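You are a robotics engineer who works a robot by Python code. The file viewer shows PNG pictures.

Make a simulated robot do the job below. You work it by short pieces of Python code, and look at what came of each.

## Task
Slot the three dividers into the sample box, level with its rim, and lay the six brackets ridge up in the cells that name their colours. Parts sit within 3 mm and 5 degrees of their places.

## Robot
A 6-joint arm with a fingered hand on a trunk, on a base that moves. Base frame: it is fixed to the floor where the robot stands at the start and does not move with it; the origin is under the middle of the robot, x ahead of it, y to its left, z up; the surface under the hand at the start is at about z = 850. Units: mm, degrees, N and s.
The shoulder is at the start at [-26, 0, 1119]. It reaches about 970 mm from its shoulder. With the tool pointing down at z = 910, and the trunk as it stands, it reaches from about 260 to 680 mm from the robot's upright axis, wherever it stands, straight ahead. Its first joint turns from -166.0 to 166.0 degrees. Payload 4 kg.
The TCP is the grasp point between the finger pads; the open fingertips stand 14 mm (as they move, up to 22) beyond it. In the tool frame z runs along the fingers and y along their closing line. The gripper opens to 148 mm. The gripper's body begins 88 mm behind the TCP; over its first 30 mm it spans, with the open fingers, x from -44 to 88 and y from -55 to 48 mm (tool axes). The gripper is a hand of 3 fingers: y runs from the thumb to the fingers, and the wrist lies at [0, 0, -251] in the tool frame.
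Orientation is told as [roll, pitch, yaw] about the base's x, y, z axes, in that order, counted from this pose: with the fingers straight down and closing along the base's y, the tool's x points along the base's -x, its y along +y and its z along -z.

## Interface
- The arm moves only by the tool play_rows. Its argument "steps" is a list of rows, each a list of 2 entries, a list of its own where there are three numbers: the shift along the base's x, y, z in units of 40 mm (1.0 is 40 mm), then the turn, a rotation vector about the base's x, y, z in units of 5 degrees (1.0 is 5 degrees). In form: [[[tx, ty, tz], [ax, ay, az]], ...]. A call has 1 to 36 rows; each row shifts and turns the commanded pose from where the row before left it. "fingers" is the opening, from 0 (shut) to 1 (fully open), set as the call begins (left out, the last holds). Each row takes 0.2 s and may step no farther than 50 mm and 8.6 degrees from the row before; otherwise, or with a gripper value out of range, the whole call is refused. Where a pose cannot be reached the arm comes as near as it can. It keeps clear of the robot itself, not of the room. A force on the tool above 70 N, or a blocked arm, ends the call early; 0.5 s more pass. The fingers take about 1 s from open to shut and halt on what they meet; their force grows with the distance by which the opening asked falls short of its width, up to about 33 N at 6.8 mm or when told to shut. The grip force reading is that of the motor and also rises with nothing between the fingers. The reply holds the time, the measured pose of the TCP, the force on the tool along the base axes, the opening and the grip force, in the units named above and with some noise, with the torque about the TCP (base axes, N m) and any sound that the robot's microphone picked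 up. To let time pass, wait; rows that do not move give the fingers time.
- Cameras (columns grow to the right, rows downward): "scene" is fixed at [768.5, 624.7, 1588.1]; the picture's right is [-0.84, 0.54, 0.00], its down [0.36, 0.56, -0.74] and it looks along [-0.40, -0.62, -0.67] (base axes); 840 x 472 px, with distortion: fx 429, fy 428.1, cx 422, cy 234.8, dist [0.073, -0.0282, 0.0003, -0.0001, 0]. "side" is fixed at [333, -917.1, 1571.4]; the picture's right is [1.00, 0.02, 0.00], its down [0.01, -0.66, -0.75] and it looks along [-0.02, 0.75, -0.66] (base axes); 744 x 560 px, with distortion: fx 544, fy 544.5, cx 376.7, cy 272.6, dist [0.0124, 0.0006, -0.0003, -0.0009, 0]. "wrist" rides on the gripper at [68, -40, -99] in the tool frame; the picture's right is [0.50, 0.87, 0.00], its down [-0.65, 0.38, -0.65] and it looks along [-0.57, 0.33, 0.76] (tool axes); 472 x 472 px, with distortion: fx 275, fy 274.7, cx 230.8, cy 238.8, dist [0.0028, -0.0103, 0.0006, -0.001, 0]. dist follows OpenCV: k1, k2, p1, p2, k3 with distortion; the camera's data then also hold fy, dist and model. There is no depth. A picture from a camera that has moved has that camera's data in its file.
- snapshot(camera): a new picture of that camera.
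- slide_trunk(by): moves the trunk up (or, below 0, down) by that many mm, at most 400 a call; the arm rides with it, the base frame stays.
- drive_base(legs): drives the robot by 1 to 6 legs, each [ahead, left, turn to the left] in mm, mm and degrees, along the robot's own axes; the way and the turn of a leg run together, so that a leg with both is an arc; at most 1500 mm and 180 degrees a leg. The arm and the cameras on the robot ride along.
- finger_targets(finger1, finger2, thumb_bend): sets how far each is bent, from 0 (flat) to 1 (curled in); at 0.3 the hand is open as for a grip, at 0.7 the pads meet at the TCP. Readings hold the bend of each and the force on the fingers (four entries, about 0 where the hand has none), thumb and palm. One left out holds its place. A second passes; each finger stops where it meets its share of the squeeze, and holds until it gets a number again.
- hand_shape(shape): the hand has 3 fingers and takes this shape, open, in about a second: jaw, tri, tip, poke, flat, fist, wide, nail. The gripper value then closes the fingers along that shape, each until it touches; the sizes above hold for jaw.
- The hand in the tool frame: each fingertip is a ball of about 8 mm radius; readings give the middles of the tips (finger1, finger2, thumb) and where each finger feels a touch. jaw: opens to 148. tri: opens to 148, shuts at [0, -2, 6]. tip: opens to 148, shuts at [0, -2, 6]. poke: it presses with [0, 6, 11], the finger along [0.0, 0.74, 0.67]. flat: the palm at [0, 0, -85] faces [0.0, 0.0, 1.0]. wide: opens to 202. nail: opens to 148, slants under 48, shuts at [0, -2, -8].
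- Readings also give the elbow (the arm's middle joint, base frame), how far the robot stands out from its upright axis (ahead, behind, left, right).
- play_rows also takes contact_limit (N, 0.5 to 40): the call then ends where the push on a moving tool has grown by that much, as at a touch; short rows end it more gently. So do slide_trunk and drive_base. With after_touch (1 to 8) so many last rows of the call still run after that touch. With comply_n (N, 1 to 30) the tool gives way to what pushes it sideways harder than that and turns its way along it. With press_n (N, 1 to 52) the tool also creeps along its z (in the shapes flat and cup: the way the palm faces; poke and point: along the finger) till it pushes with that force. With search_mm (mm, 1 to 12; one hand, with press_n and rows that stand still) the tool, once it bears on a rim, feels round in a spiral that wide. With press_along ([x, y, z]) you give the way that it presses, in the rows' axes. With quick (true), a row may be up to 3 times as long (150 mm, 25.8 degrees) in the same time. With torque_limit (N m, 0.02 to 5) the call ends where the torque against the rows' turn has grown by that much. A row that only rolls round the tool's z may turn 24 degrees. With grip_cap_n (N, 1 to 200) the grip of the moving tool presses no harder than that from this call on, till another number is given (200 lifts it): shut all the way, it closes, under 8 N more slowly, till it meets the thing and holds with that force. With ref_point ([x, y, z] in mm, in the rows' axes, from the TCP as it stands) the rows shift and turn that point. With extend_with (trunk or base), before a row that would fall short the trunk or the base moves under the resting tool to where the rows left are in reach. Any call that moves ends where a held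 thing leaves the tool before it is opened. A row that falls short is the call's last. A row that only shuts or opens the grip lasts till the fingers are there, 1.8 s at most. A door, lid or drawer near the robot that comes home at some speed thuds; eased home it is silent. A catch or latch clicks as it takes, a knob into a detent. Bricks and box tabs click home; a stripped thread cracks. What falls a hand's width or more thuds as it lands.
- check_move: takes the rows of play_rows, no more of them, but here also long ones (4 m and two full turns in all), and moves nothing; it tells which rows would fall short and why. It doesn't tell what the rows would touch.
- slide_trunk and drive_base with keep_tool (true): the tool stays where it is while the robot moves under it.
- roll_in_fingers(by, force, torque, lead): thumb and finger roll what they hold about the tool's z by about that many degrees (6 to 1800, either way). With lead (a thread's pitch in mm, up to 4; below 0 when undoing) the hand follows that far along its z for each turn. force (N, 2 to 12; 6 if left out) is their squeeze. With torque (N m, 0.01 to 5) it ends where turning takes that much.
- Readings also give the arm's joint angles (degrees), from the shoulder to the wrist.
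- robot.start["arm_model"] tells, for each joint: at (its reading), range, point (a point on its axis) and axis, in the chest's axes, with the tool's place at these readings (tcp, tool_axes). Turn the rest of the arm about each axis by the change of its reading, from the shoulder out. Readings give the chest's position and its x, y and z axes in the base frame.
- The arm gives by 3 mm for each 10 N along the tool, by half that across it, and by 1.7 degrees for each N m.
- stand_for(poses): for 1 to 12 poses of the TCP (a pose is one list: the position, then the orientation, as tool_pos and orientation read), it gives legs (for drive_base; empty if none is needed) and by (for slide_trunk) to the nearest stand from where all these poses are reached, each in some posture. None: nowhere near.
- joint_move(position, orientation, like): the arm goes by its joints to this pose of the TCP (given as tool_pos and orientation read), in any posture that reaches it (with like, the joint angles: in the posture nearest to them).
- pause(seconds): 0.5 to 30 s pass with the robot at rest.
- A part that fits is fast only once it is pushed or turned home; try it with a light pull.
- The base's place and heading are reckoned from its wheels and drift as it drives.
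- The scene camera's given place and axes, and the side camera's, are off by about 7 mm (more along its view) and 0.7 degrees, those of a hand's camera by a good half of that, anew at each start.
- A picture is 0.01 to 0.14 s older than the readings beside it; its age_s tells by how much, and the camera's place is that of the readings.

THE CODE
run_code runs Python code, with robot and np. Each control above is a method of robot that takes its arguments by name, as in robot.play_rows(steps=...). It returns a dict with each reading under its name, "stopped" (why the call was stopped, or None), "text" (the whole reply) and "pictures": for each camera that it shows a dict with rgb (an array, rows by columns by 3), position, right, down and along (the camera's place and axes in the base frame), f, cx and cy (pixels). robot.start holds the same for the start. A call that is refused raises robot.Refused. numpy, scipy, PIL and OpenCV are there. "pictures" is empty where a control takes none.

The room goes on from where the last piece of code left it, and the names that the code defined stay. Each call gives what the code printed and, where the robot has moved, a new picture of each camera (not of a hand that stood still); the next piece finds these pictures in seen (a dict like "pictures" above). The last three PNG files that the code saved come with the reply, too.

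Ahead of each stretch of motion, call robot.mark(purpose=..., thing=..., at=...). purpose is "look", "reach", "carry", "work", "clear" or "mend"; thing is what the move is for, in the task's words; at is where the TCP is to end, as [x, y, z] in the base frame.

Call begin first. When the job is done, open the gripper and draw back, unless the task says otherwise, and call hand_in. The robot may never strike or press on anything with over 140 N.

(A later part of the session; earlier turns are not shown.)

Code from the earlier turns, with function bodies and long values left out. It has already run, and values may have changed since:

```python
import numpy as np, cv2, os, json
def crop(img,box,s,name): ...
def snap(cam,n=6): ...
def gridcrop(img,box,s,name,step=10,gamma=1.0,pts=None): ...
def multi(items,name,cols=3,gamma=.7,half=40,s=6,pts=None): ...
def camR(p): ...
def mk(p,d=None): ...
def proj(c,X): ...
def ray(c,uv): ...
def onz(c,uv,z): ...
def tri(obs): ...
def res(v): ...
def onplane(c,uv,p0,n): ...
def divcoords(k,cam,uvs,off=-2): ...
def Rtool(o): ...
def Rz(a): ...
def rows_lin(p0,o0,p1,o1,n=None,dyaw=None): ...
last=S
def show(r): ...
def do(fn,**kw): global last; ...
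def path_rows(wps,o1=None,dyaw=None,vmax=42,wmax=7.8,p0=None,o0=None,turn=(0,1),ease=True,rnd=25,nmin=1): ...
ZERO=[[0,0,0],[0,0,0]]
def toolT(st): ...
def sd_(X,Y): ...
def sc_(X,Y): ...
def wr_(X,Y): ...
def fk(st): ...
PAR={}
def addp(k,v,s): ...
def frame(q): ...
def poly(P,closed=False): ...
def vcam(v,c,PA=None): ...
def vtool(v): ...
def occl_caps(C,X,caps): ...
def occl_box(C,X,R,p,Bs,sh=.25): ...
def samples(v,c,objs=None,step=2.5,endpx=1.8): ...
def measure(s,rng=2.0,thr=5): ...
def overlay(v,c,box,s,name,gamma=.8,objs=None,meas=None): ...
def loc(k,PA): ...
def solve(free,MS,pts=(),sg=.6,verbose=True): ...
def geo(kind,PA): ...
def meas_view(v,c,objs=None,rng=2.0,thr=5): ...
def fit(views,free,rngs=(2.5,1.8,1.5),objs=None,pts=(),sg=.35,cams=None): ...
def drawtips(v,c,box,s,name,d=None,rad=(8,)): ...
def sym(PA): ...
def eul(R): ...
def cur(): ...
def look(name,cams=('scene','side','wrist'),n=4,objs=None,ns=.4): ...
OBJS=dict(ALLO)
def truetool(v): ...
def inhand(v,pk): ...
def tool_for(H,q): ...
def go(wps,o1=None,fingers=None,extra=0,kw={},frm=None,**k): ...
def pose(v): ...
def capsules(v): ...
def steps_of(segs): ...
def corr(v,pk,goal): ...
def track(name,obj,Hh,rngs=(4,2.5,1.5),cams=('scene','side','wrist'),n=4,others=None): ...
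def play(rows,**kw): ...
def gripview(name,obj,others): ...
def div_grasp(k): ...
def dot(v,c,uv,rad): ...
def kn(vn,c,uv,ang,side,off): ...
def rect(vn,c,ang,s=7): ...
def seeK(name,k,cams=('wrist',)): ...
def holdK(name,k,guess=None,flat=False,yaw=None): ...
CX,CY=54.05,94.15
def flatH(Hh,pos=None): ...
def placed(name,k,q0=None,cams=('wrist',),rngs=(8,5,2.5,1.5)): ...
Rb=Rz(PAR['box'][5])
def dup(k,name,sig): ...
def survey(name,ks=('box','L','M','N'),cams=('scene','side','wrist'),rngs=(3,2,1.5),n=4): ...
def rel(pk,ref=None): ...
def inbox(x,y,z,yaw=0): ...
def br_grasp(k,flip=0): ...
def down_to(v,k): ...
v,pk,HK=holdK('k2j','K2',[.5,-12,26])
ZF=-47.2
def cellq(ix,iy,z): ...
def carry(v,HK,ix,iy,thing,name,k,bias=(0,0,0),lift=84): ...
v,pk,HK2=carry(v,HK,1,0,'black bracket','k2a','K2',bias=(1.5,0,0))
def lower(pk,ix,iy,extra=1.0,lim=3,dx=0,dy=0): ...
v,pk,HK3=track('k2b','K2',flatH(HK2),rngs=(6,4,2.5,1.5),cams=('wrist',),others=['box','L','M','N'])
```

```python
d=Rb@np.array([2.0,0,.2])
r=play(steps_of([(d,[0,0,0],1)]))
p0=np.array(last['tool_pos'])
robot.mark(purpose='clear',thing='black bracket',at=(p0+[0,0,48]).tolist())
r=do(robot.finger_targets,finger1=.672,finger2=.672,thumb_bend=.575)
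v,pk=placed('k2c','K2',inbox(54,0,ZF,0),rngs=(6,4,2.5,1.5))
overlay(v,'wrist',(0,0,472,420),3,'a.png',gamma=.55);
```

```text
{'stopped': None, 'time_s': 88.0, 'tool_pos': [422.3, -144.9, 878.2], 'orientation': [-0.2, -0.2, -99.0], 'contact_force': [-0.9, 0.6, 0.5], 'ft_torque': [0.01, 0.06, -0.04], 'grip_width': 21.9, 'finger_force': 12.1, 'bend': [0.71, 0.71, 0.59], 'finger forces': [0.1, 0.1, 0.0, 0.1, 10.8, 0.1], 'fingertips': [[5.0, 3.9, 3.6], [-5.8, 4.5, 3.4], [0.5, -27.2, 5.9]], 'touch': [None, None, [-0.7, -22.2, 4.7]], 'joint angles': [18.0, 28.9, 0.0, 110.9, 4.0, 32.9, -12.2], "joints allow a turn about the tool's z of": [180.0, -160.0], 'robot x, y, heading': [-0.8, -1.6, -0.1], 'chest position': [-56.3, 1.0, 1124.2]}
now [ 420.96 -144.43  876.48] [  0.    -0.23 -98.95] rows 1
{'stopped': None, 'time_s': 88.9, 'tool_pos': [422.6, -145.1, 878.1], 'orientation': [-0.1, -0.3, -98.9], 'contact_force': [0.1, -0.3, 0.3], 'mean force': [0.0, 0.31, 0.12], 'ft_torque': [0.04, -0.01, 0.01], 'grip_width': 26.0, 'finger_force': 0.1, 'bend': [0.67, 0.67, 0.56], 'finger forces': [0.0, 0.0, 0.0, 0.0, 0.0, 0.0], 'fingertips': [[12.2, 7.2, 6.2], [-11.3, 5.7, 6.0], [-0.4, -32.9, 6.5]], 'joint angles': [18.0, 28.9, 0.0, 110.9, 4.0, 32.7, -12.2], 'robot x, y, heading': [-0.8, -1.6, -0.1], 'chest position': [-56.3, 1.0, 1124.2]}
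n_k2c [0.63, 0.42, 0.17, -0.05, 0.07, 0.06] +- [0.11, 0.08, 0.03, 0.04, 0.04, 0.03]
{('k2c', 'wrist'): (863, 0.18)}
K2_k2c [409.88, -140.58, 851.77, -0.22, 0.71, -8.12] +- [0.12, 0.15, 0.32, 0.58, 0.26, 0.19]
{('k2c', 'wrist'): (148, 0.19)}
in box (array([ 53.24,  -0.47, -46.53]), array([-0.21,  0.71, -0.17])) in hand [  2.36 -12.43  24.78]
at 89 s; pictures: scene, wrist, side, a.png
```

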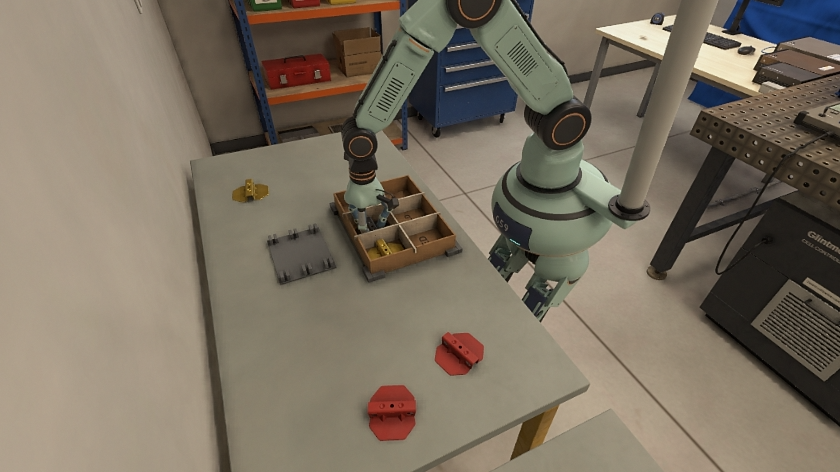

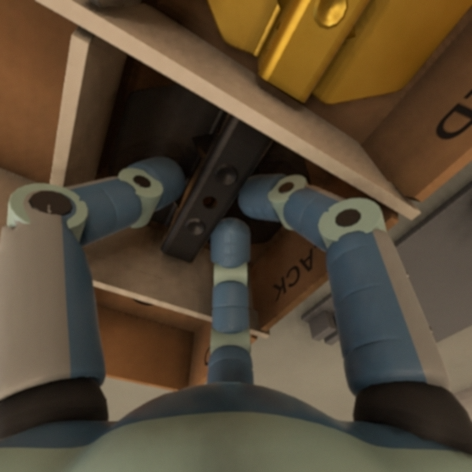

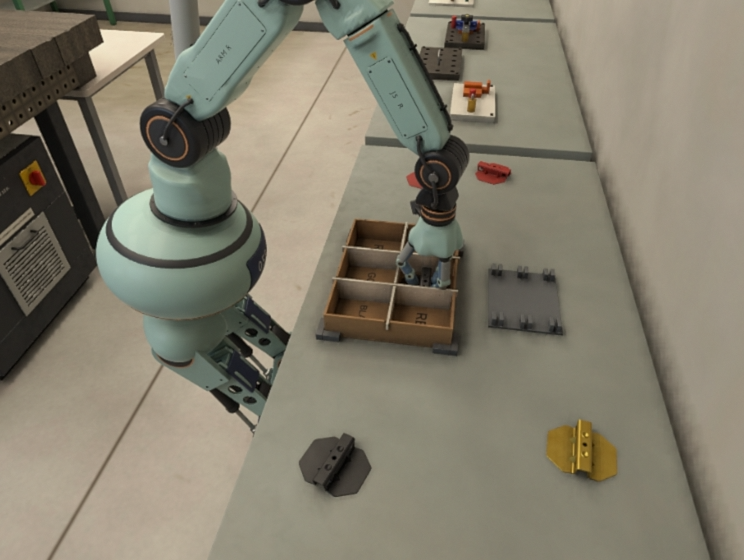

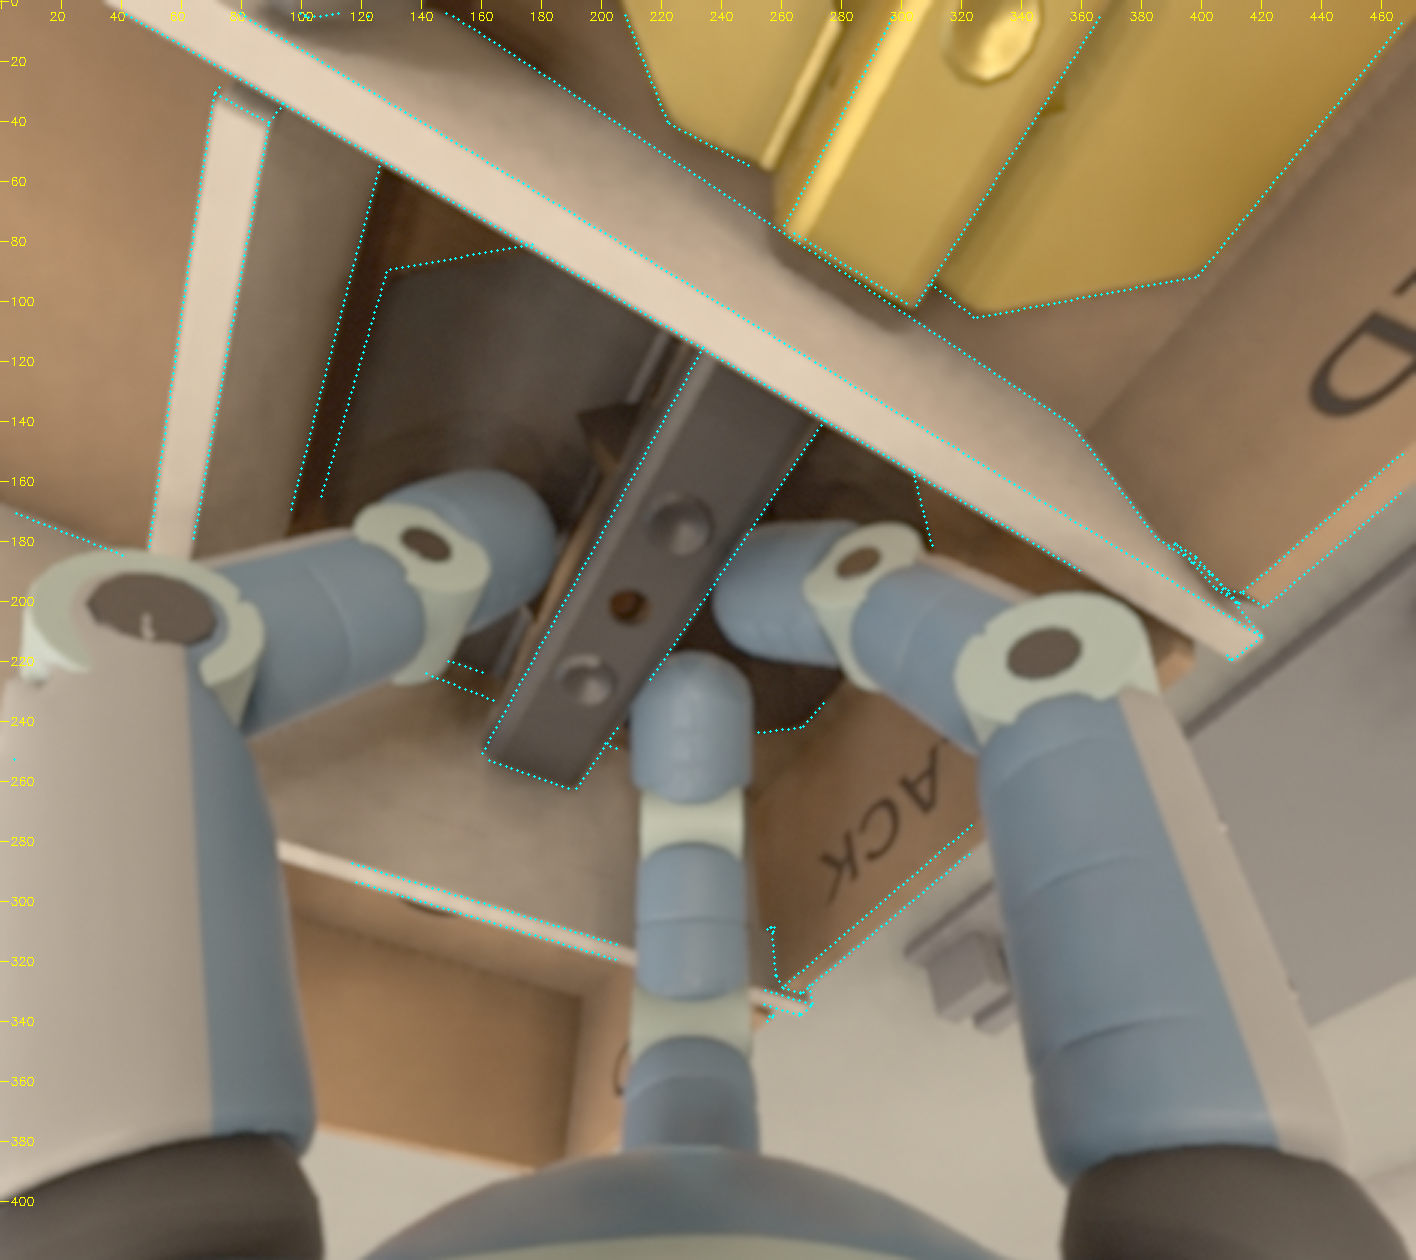

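```python
def rise(thing):
    p0=np.array(last['tool_pos']); robot.mark(purpose='clear',thing=thing,at=(p0+[0,0,50]).tolist())
    return play(steps_of([([0,0,8],[0,0,0],1),([0,0,42],[0,0,0],2)]))
def approach(k,thing,name,flip=0,via=None):
    p0,o0=cur(); p0=(p0+np.array(last['tool_pos']))/2
    tgt,psi=br_grasp(k,flip); print(tgt.round(1),round(psi,1))
    robot.mark(purpose='reach',thing=thing,at=tgt.tolist())
    wps=[p0+(tgt-p0)*[.25,.25,0]+[0,0,14],tgt+[0,0,56]-(tgt-p0)*[.12,.12,0],tgt+[0,0,20]]
    rows=path_rows(wps,[0,0,psi],p0=p0,o0=o0,vmax=38,turn=(0,.85),rnd=40)
    c=robot.check_move(steps=rows+steps_of([([0,0,-20],[0,0,0],1)]))['text']; assert c.startswith('every'),c
    r=play(rows,fingers=.35)
    v=seeK(name,k); overlay(v,'wrist',(0,0,472,420),3,'a.png'); return v
r=rise('black bracket')
v,pk=placed('k2d','K2',rngs=(4,2.5,1.5))
v=approach('R1','red bracket','preR1')
```

```text
{'stopped': None, 'time_s': 90.0, 'tool_pos': [422.5, -143.2, 926.1], 'orientation': [0.0, -0.3, -98.9], 'contact_force': [0.1, -0.1, -0.9], 'ft_torque': [-0.01, -0.03, -0.03], 'grip_width': 25.7, 'finger_force': 0.1, 'bend': [0.67, 0.67, 0.56], 'finger forces': [0.0, 0.0, 0.0, 0.1, 0.0, 0.0], 'fingertips': [[12.2, 7.2, 6.2], [-11.3, 5.7, 6.0], [-0.4, -32.3, 5.6]], 'joint angles': [18.0, 23.2, 0.0, 110.3, 3.5, 39.0, -11.6], "joints allow a turn about the tool's z of": [180.0, -160.0], 'robot x, y, heading': [-0.8, -1.6, -0.1], 'chest position': [-56.3, 1.0, 1124.2]}
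now [ 421.89 -143.34  927.07] [ 6.000e-02 -2.800e-01 -9.898e+01] rows 3
n_k2d [0.2, -1.04, 0.14, -0.02, 0.01, 0.04] +- [0.14, 0.1, 0.06, 0.04, 0.04, 0.03]
{('k2d', 'wrist'): (890, 0.13)}
K2_k2d [410.09, -141.1, 851.39, 0.71, 1.08, -7.47] +- [0.13, 0.17, 0.42, 0.21, 0.24, 0.18]
{('k2d', 'wrist'): (161, 0.19)}
in box (array([ 53.53,  -0.95, -46.91]), array([0.71, 1.08, 0.48])) in hand [ 2.000e-02 -1.181e+01  7.486e+01]
[610.5 307.4 872.1] -30.1
{'stopped': None, 'time_s': 93.6, 'tool_pos': [611.7, 307.4, 892.4], 'orientation': [-0.3, 0.1, -29.9], 'contact_force': [-0.4, -0.5, 0.2], 'ft_torque': [0.02, 0.04, 0.02], 'grip_width': 50.8, 'finger_force': 0.2, 'bend': [0.56, 0.56, 0.56], 'finger forces': [0.0, 0.0, 0.1, 0.1, 0.0, 0.0], 'fingertips': [[29.5, 15.9, 6.4], [-29.1, 17.2, 6.2], [-0.8, -33.7, 6.0]], 'joint angles': [-26.1, 64.3, 0.0, 34.5, -3.7, 74.3, -33.2], "joints allow a turn about the tool's z of": [200.0, -140.0], 'robot x, y, heading': [-0.8, -1.6, -0.1], 'chest position': [-56.3, 1.0, 1124.3]}
now [610.47 308.69 893.69] [ -0.26   0.11 -30.  ] rows 16
n_preR1 [-0.28, -0.58, 0.94, -0.08, -0.06, 0.07] +- [0.2, 0.2, 0.1, 0.06, 0.06, 0.06]
{('preR1', 'wrist'): (232, 0.23)}
bracket in tool [ -0.71 -13.01  45.81] [[-0.003, 1.0, 0.003], [1.0, 0.003, -0.005], [-0.005, 0.003, -1.0]]
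at 94 s; pictures: scene, wrist, side, a.png
```

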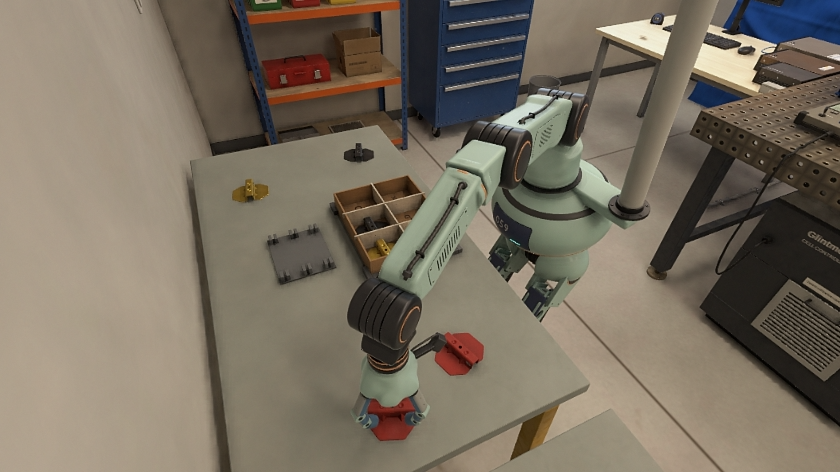

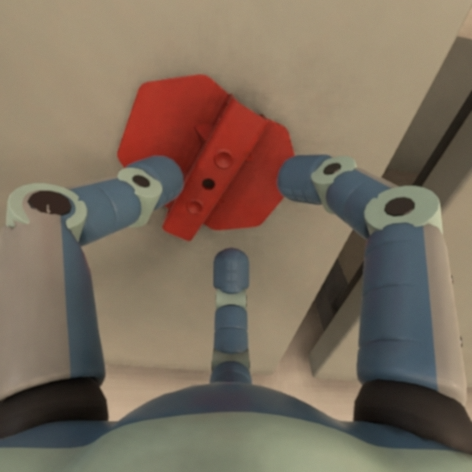

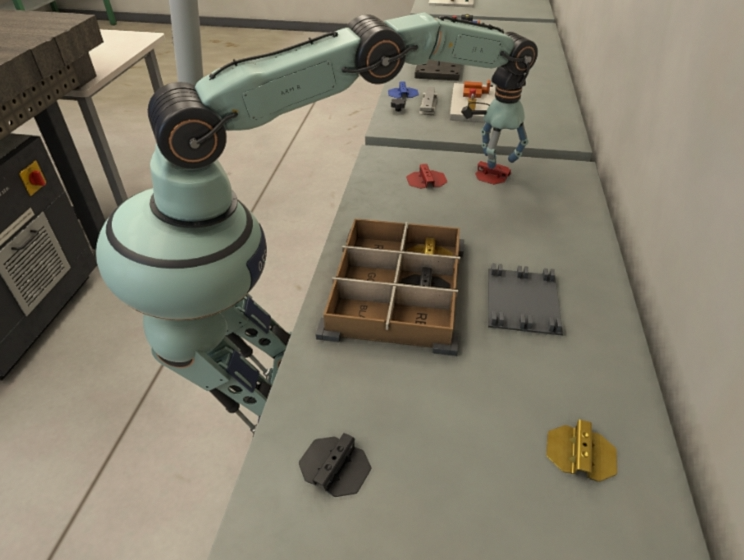

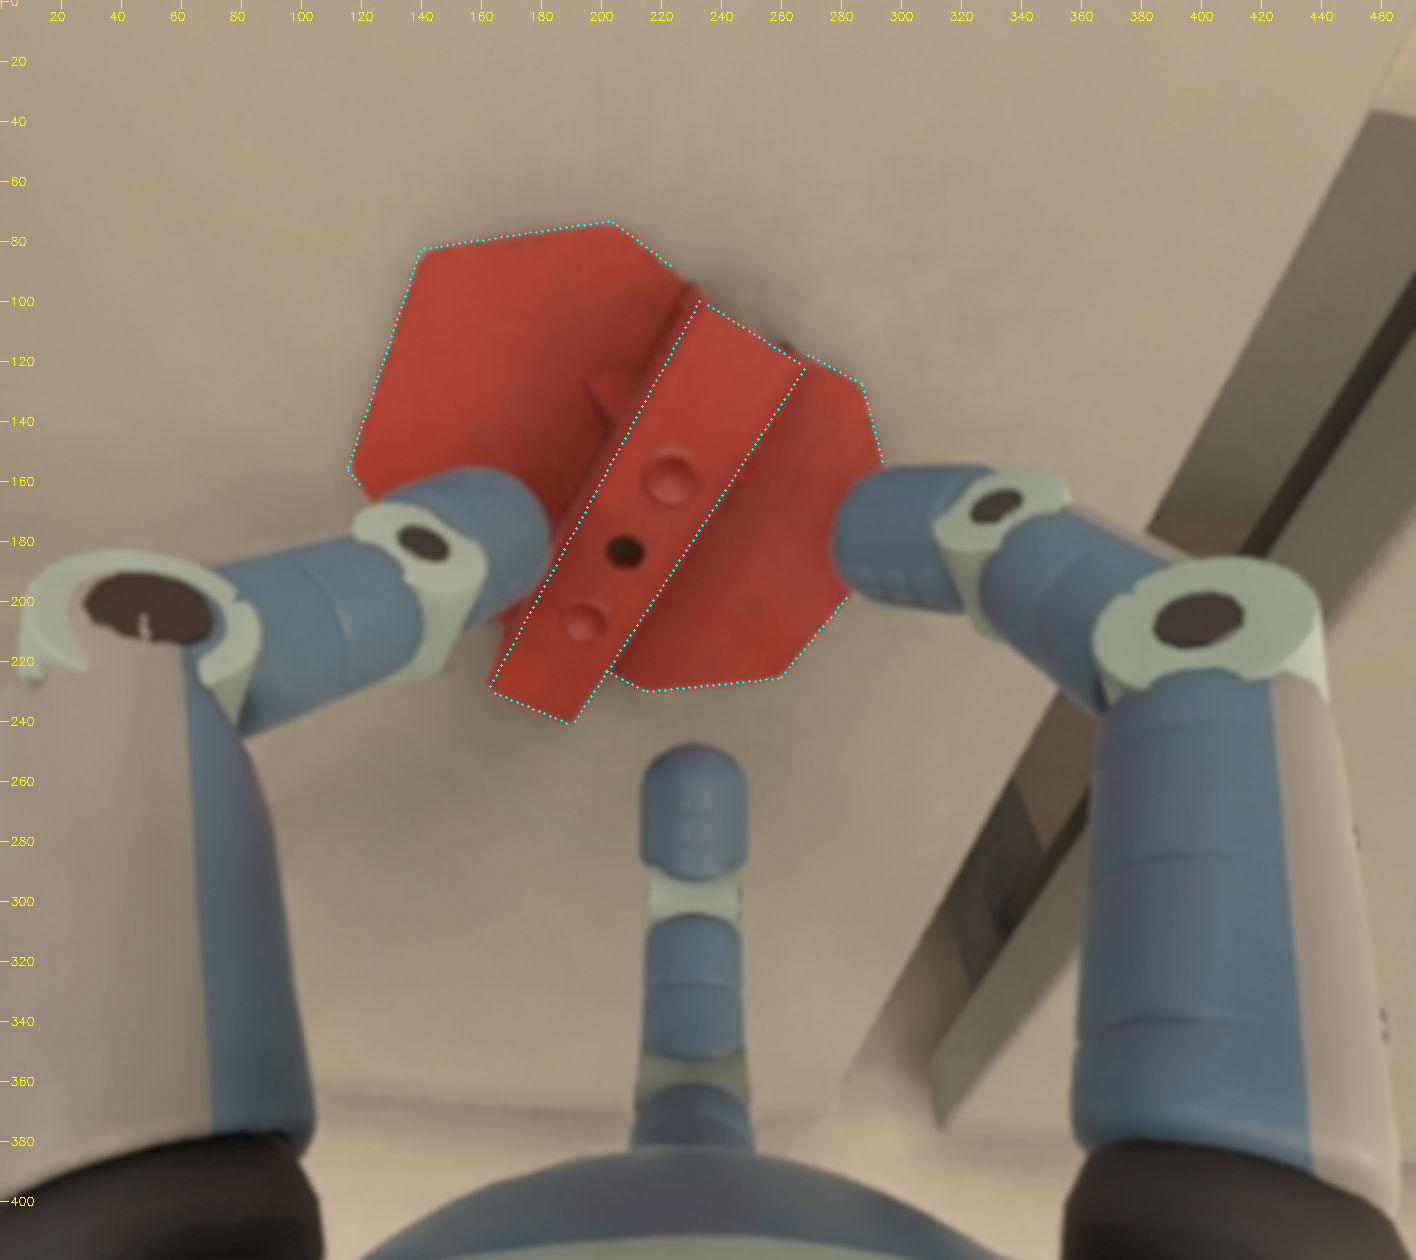

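```python
ZOFF=25.5; YOFF=12.4
def descend(v,k,name,bias=(0,0,0)):
    d,rv=down_to(v,k); d=d+bias
    r=play(steps_of([([d[0],d[1],d[2]*.3],rv,1),([0,0,d[2]*.7],[0,0,0],2)]))
    return seeK(name,k)
v=descend(v,'R1','atR1',bias=np.array([1.8,.85,0]))
```

```text
shift [  0.21  -0.94 -20.31] turn -0.17
{'stopped': None, 'time_s': 94.7, 'tool_pos': [615.2, 308.2, 870.7], 'orientation': [-0.2, 0.1, -30.0], 'contact_force': [-0.2, 1.1, 0.5], 'ft_torque': [-0.02, 0.01, 0.02], 'grip_width': 50.8, 'finger_force': 0.1, 'bend': [0.56, 0.56, 0.56], 'finger forces': [0.0, 0.0, 0.1, 0.0, 0.0, 0.0], 'fingertips': [[29.5, 15.9, 6.4], [-29.1, 17.2, 6.2], [-0.8, -33.7, 6.0]], 'joint angles': [-25.8, 66.7, 0.0, 33.2, -3.6, 73.2, -33.3], "joints allow a turn about the tool's z of": [200.0, -140.0], 'robot x, y, heading': [-0.8, -1.6, -0.1], 'chest position': [-56.3, 1.0, 1124.3]}
now [614.32 308.25 871.41] [ -0.18   0.06 -29.95] rows 3
n_atR1 [-0.27, -0.87, -0.1, -0.1, -0.06, 0.03] +- [0.17, 0.18, 0.09, 0.07, 0.06, 0.06]
{('atR1', 'wrist'): (274, 0.35)}
bracket in tool [  2.13 -14.27  24.09] [[-0.003, 1.0, 0.003], [1.0, 0.003, -0.004], [-0.004, 0.003, -1.0]]
at 95 s; pictures: scene, wrist, side
```

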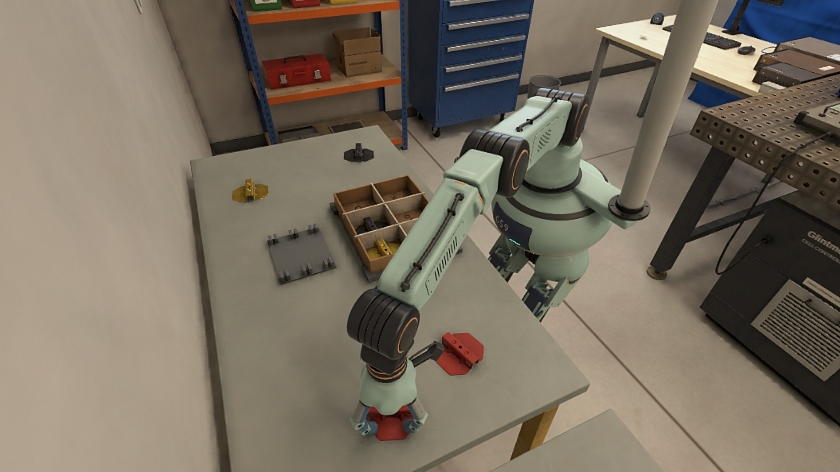

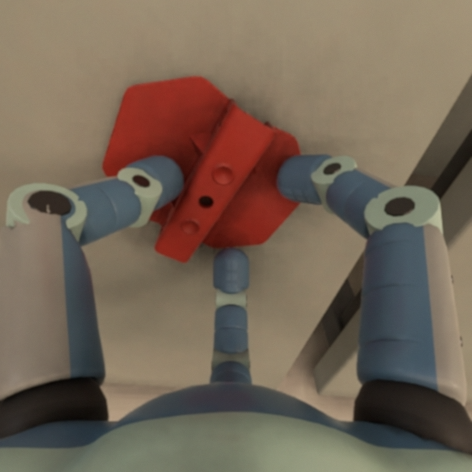

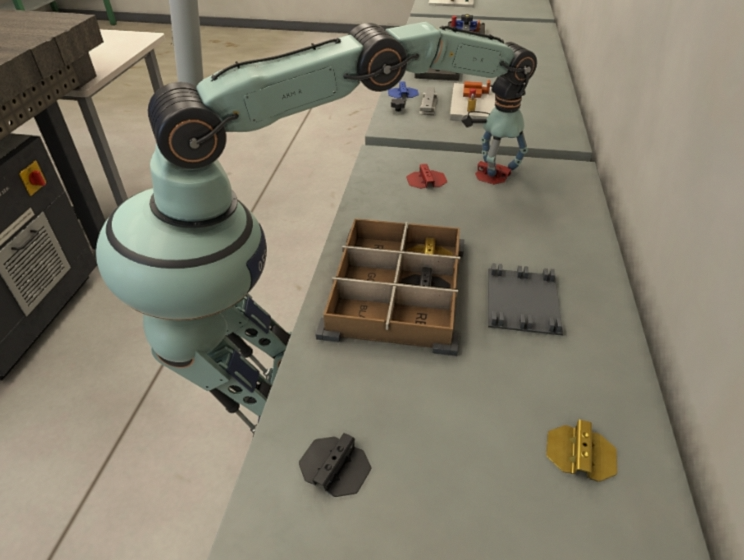

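```python
import inspect
print(cur())
```

```text
(array([614.32192589, 308.24593634, 871.40908345]), array([ -0.18116978,   0.05565342, -29.94509279]))
at 95 s; pictures: none, as the robot has not moved
```

```python
d,rv=down_to(v,'R1')
r=play(steps_of([(d,rv,1)]))
v=seeK('atR1b','R1')
overlay(v,'wrist',(0,0,472,420),3,'a.png')
```

```text
shift [-2.77 -0.56  1.42] turn -0.2
{'stopped': None, 'time_s': 95.2, 'tool_pos': [612.7, 306.7, 873.5], 'orientation': [-0.1, 0.0, -30.5], 'contact_force': [0.5, 0.8, -0.4], 'ft_torque': [0.01, 0.03, -0.05], 'grip_width': 50.8, 'finger_force': 0.1, 'bend': [0.56, 0.56, 0.56], 'finger forces': [0.0, 0.1, 0.1, 0.0, 0.0, 0.0], 'fingertips': [[29.5, 15.9, 6.4], [-29.1, 17.2, 6.2], [-0.8, -33.7, 6.0]], 'joint angles': [-25.9, 65.3, 0.0, 35.9, -3.7, 71.9, -32.7], "joints allow a turn about the tool's z of": [200.0, -140.0], 'robot x, y, heading': [-0.8, -1.6, -0.1], 'chest position': [-56.4, 0.9, 1124.2]}
now [610.54 305.75 873.43] [-2.200e-01  2.000e-02 -3.053e+01] rows 1
n_atR1b [0.7, -0.51, 0.6, -0.07, -0.12, 0.05] +- [0.18, 0.18, 0.09, 0.07, 0.06, 0.06]
{('atR1b', 'wrist'): (260, 0.37)}
bracket in tool [  0.14 -11.55  25.84] [[0.006, 1.0, 0.002], [1.0, -0.006, -0.004], [-0.004, 0.002, -1.0]]
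at 95 s; pictures: scene, wrist, side, a.png
```

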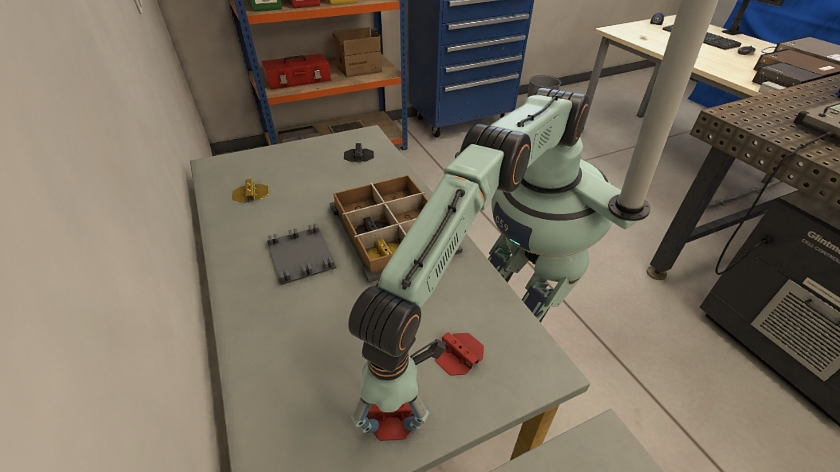

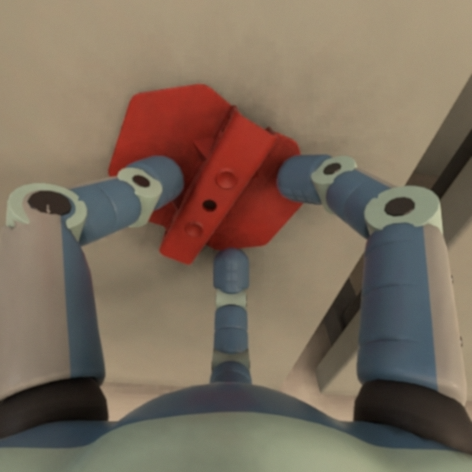

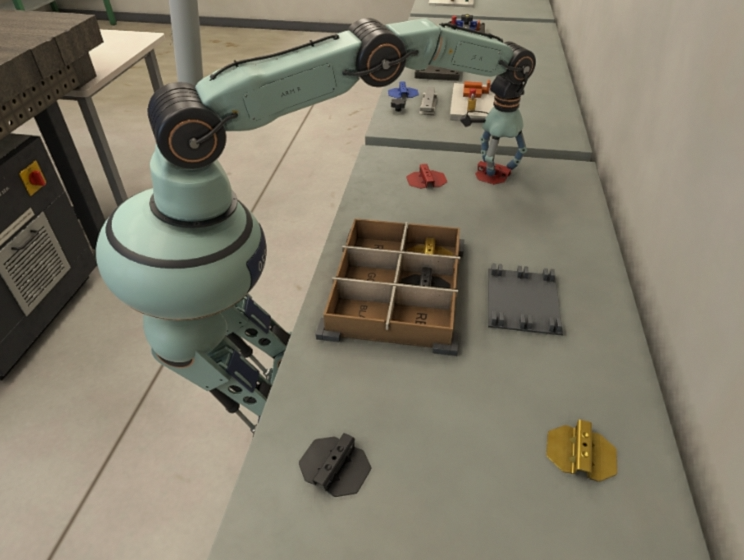

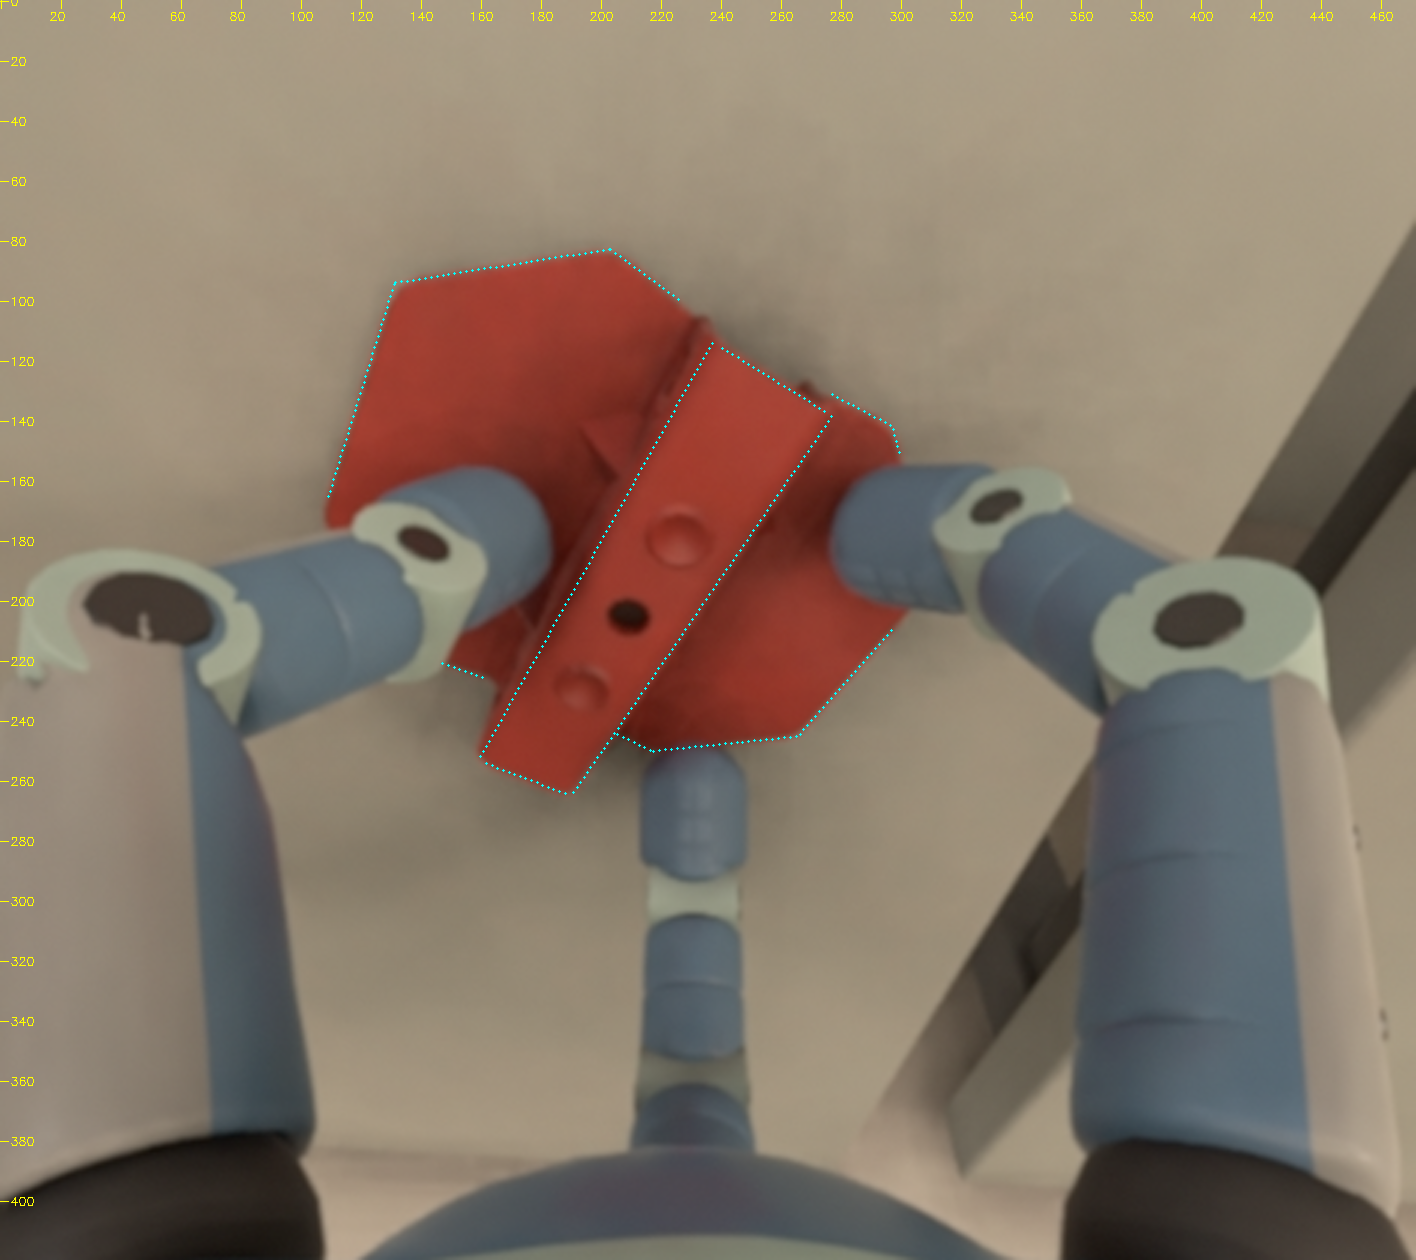

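```python
r=play([ZERO]*2,fingers=0.,grip_cap_n=12)
v,pk,HK=holdK('hR1','R1',[.3,-11.6,25.8])
overlay(v,'wrist',(0,0,472,420),3,'a.png')
```

```text
{'stopped': None, 'time_s': 97.7, 'tool_pos': [612.7, 306.7, 873.0], 'orientation': [-0.2, 0.1, -30.5], 'contact_force': [0.6, -0.5, -0.3], 'mean force': [0.1, -0.03, 0.16], 'ft_torque': [-0.02, 0.01, -0.02], 'grip_width': 25.5, 'finger_force': 12.3, 'bend': [0.71, 0.71, 0.59], 'finger forces': [7.4, 9.6, 0.1, 0.0, 9.6, 0.0], 'fingertips': [[6.9, 5.4, 2.2], [-4.6, 6.4, 4.0], [0.0, -25.5, 4.8]], 'touch': [[4.2, 2.3, 3.1], [-3.5, 0.7, 4.0], [0.9, -21.0, 5.2]], 'joint angles': [-25.8, 65.3, 0.0, 35.8, -3.7, 72.0, -32.7], "joints allow a turn about the tool's z of": [200.0, -140.0], 'robot x, y, heading': [-0.8, -1.6, -0.1], 'chest position': [-56.2, 1.0, 1124.2]}
now [610.52 305.69 873.03] [ -0.29   0.06 -30.52] rows 2
R1_hR1 [604.88, 296.84, 848.12, -0.83, -0.38, 61.51] +- [0.05, 0.04, 0.11, 0.13, 0.17, 0.1]
{('hR1', 'wrist'): (205, 0.19)}
in hand [  0.34 -10.36  24.96] [[0.035, 0.999, 0.015], [0.999, -0.035, -0.012], [-0.012, 0.016, -1.0]]
at 98 s; pictures: scene, wrist, side, a.png
```

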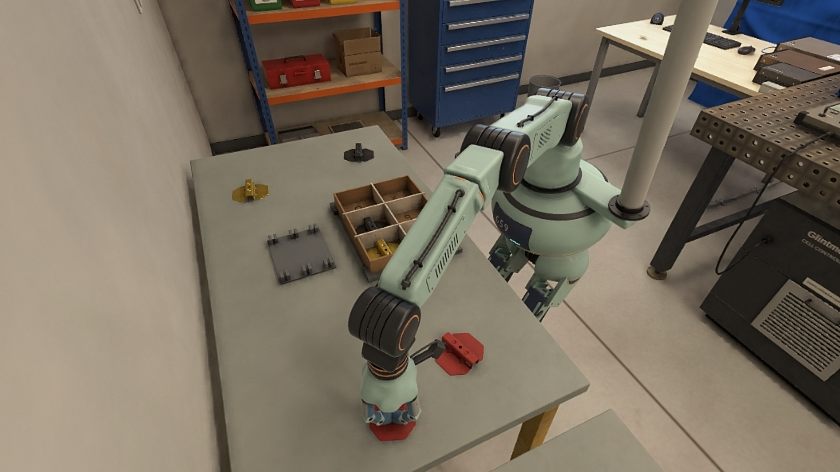

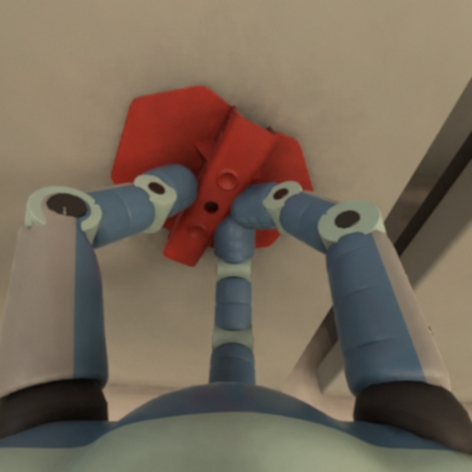

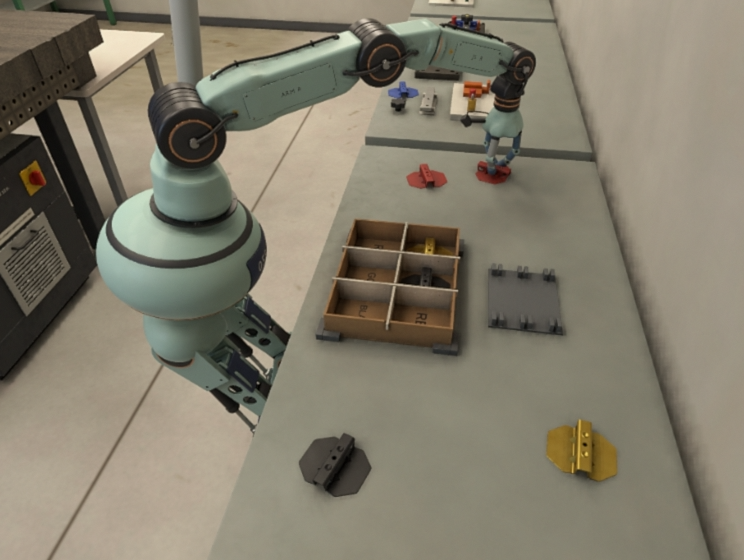

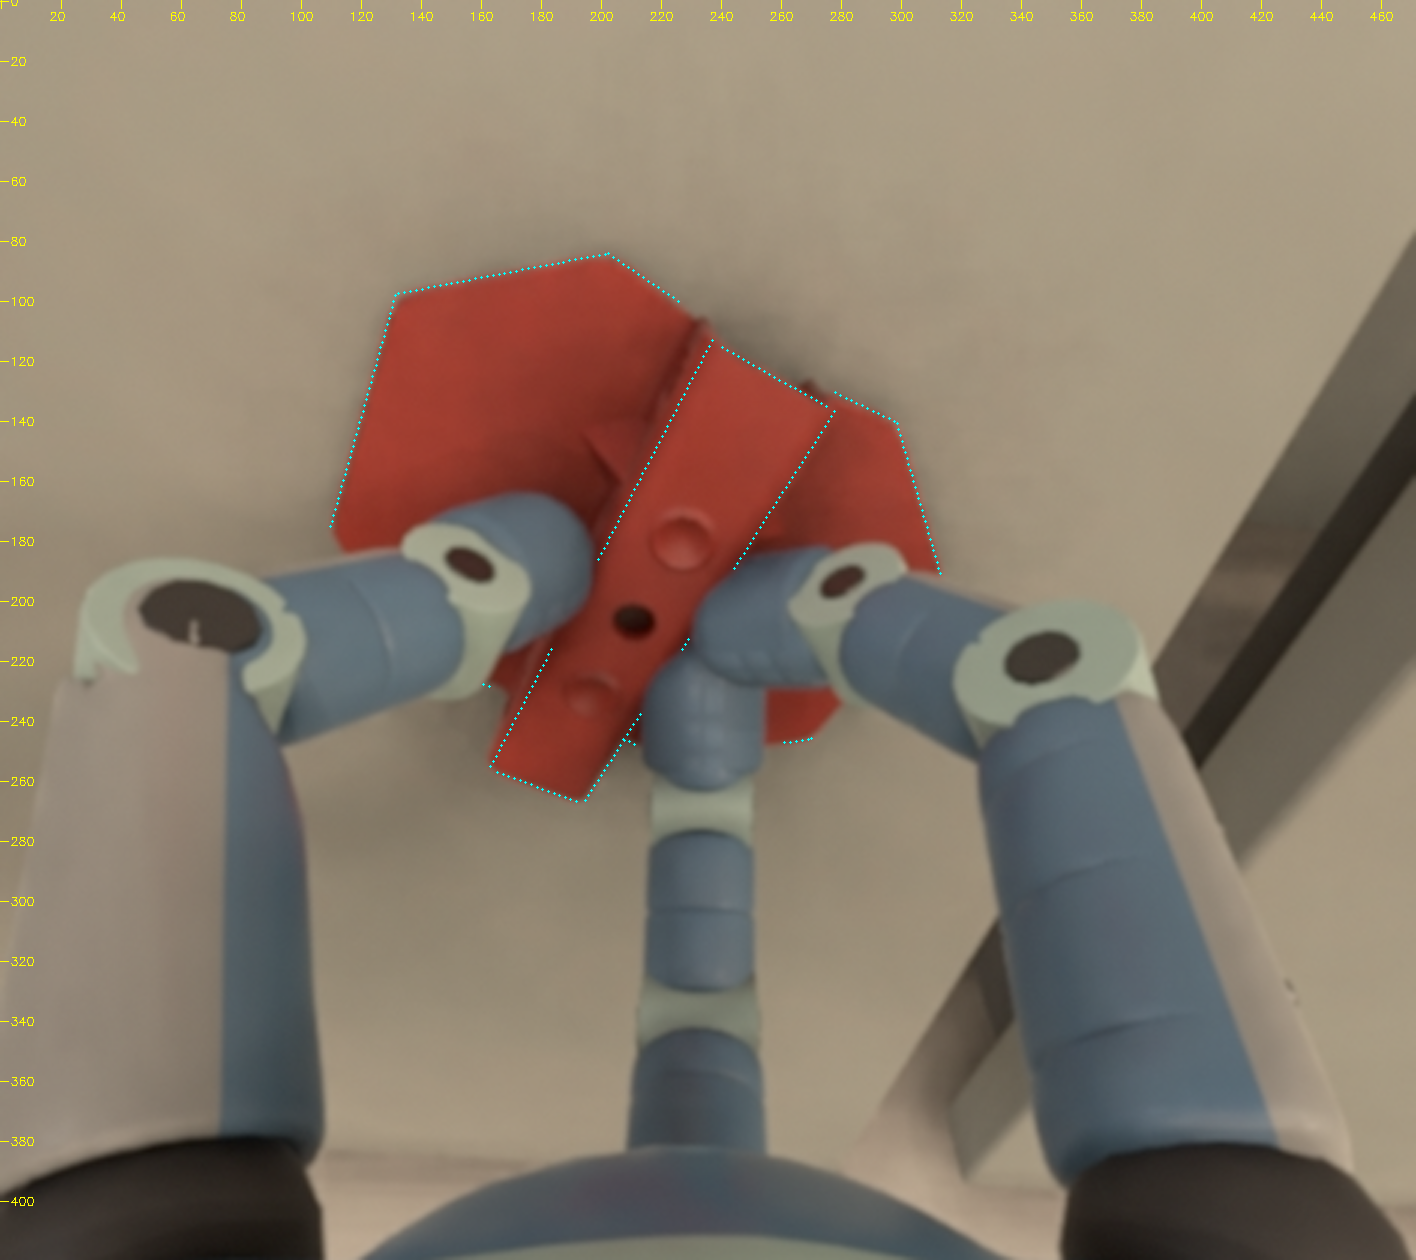

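```python
v,pk,HK2=carry(v,HK,-1,1,'red bracket','ovR1','R1')
```

```text
[326.8 -34.2 932.3] [   0.    0. -100.]
{'stopped': None, 'time_s': 101.3, 'tool_pos': [324.9, -35.5, 934.2], 'orientation': [0.2, -0.1, -99.6], 'contact_force': [-0.4, 0.9, -0.7], 'ft_torque': [0.03, -0.04, 0.02], 'grip_width': 24.3, 'finger_force': 12.3, 'bend': [0.71, 0.71, 0.59], 'finger forces': [0.0, 0.0, 0.0, 0.0, 9.7, 0.2], 'fingertips': [[6.9, 5.4, 2.2], [-4.6, 6.4, 4.0], [0.0, -25.5, 4.8]], 'touch': [None, None, [-0.4, -20.9, 4.9]], 'joint angles': [5.7, 9.4, 0.0, 132.8, 1.4, 29.7, 2.8], "joints allow a turn about the tool's z of": [170.0, -170.0], 'robot x, y, heading': [-0.8, -1.6, -0.1], 'chest position': [-56.1, 1.0, 1124.3]}
now [324.37 -34.21 933.35] [ 1.300e-01 -5.000e-02 -9.968e+01] rows 17
n_ovR1 [0.71, -0.09, 0.1, 0.11, -0.01, -0.07] +- [0.13, 0.14, 0.07, 0.03, 0.03, 0.03]
{('ovR1', 'wrist'): (978, 0.29)}
n_ovR1 [0.57, -0.24, 0.13, 0.14, -0.03, -0.07] +- [0.13, 0.13, 0.07, 0.03, 0.03, 0.03]
R1_ovR1 [314.69, -32.04, 908.79, -1.28, -1.71, -8.22] +- [0.07, 0.07, 0.14, 0.15, 0.17, 0.1]
{('ovR1', 'scene'): (540, 0.17), ('ovR1', 'side'): (921, 0.25), ('ovR1', 'wrist'): (1191, 0.32)}
rel (array([-56.04,  93.86,  10.48]), array([-1.27, -1.72, -0.27]))
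in hand [  0.36 -10.66  24.45] [-0.79 -0.22  0.54]
at 101 s; pictures: scene, wrist, side, a.png
```

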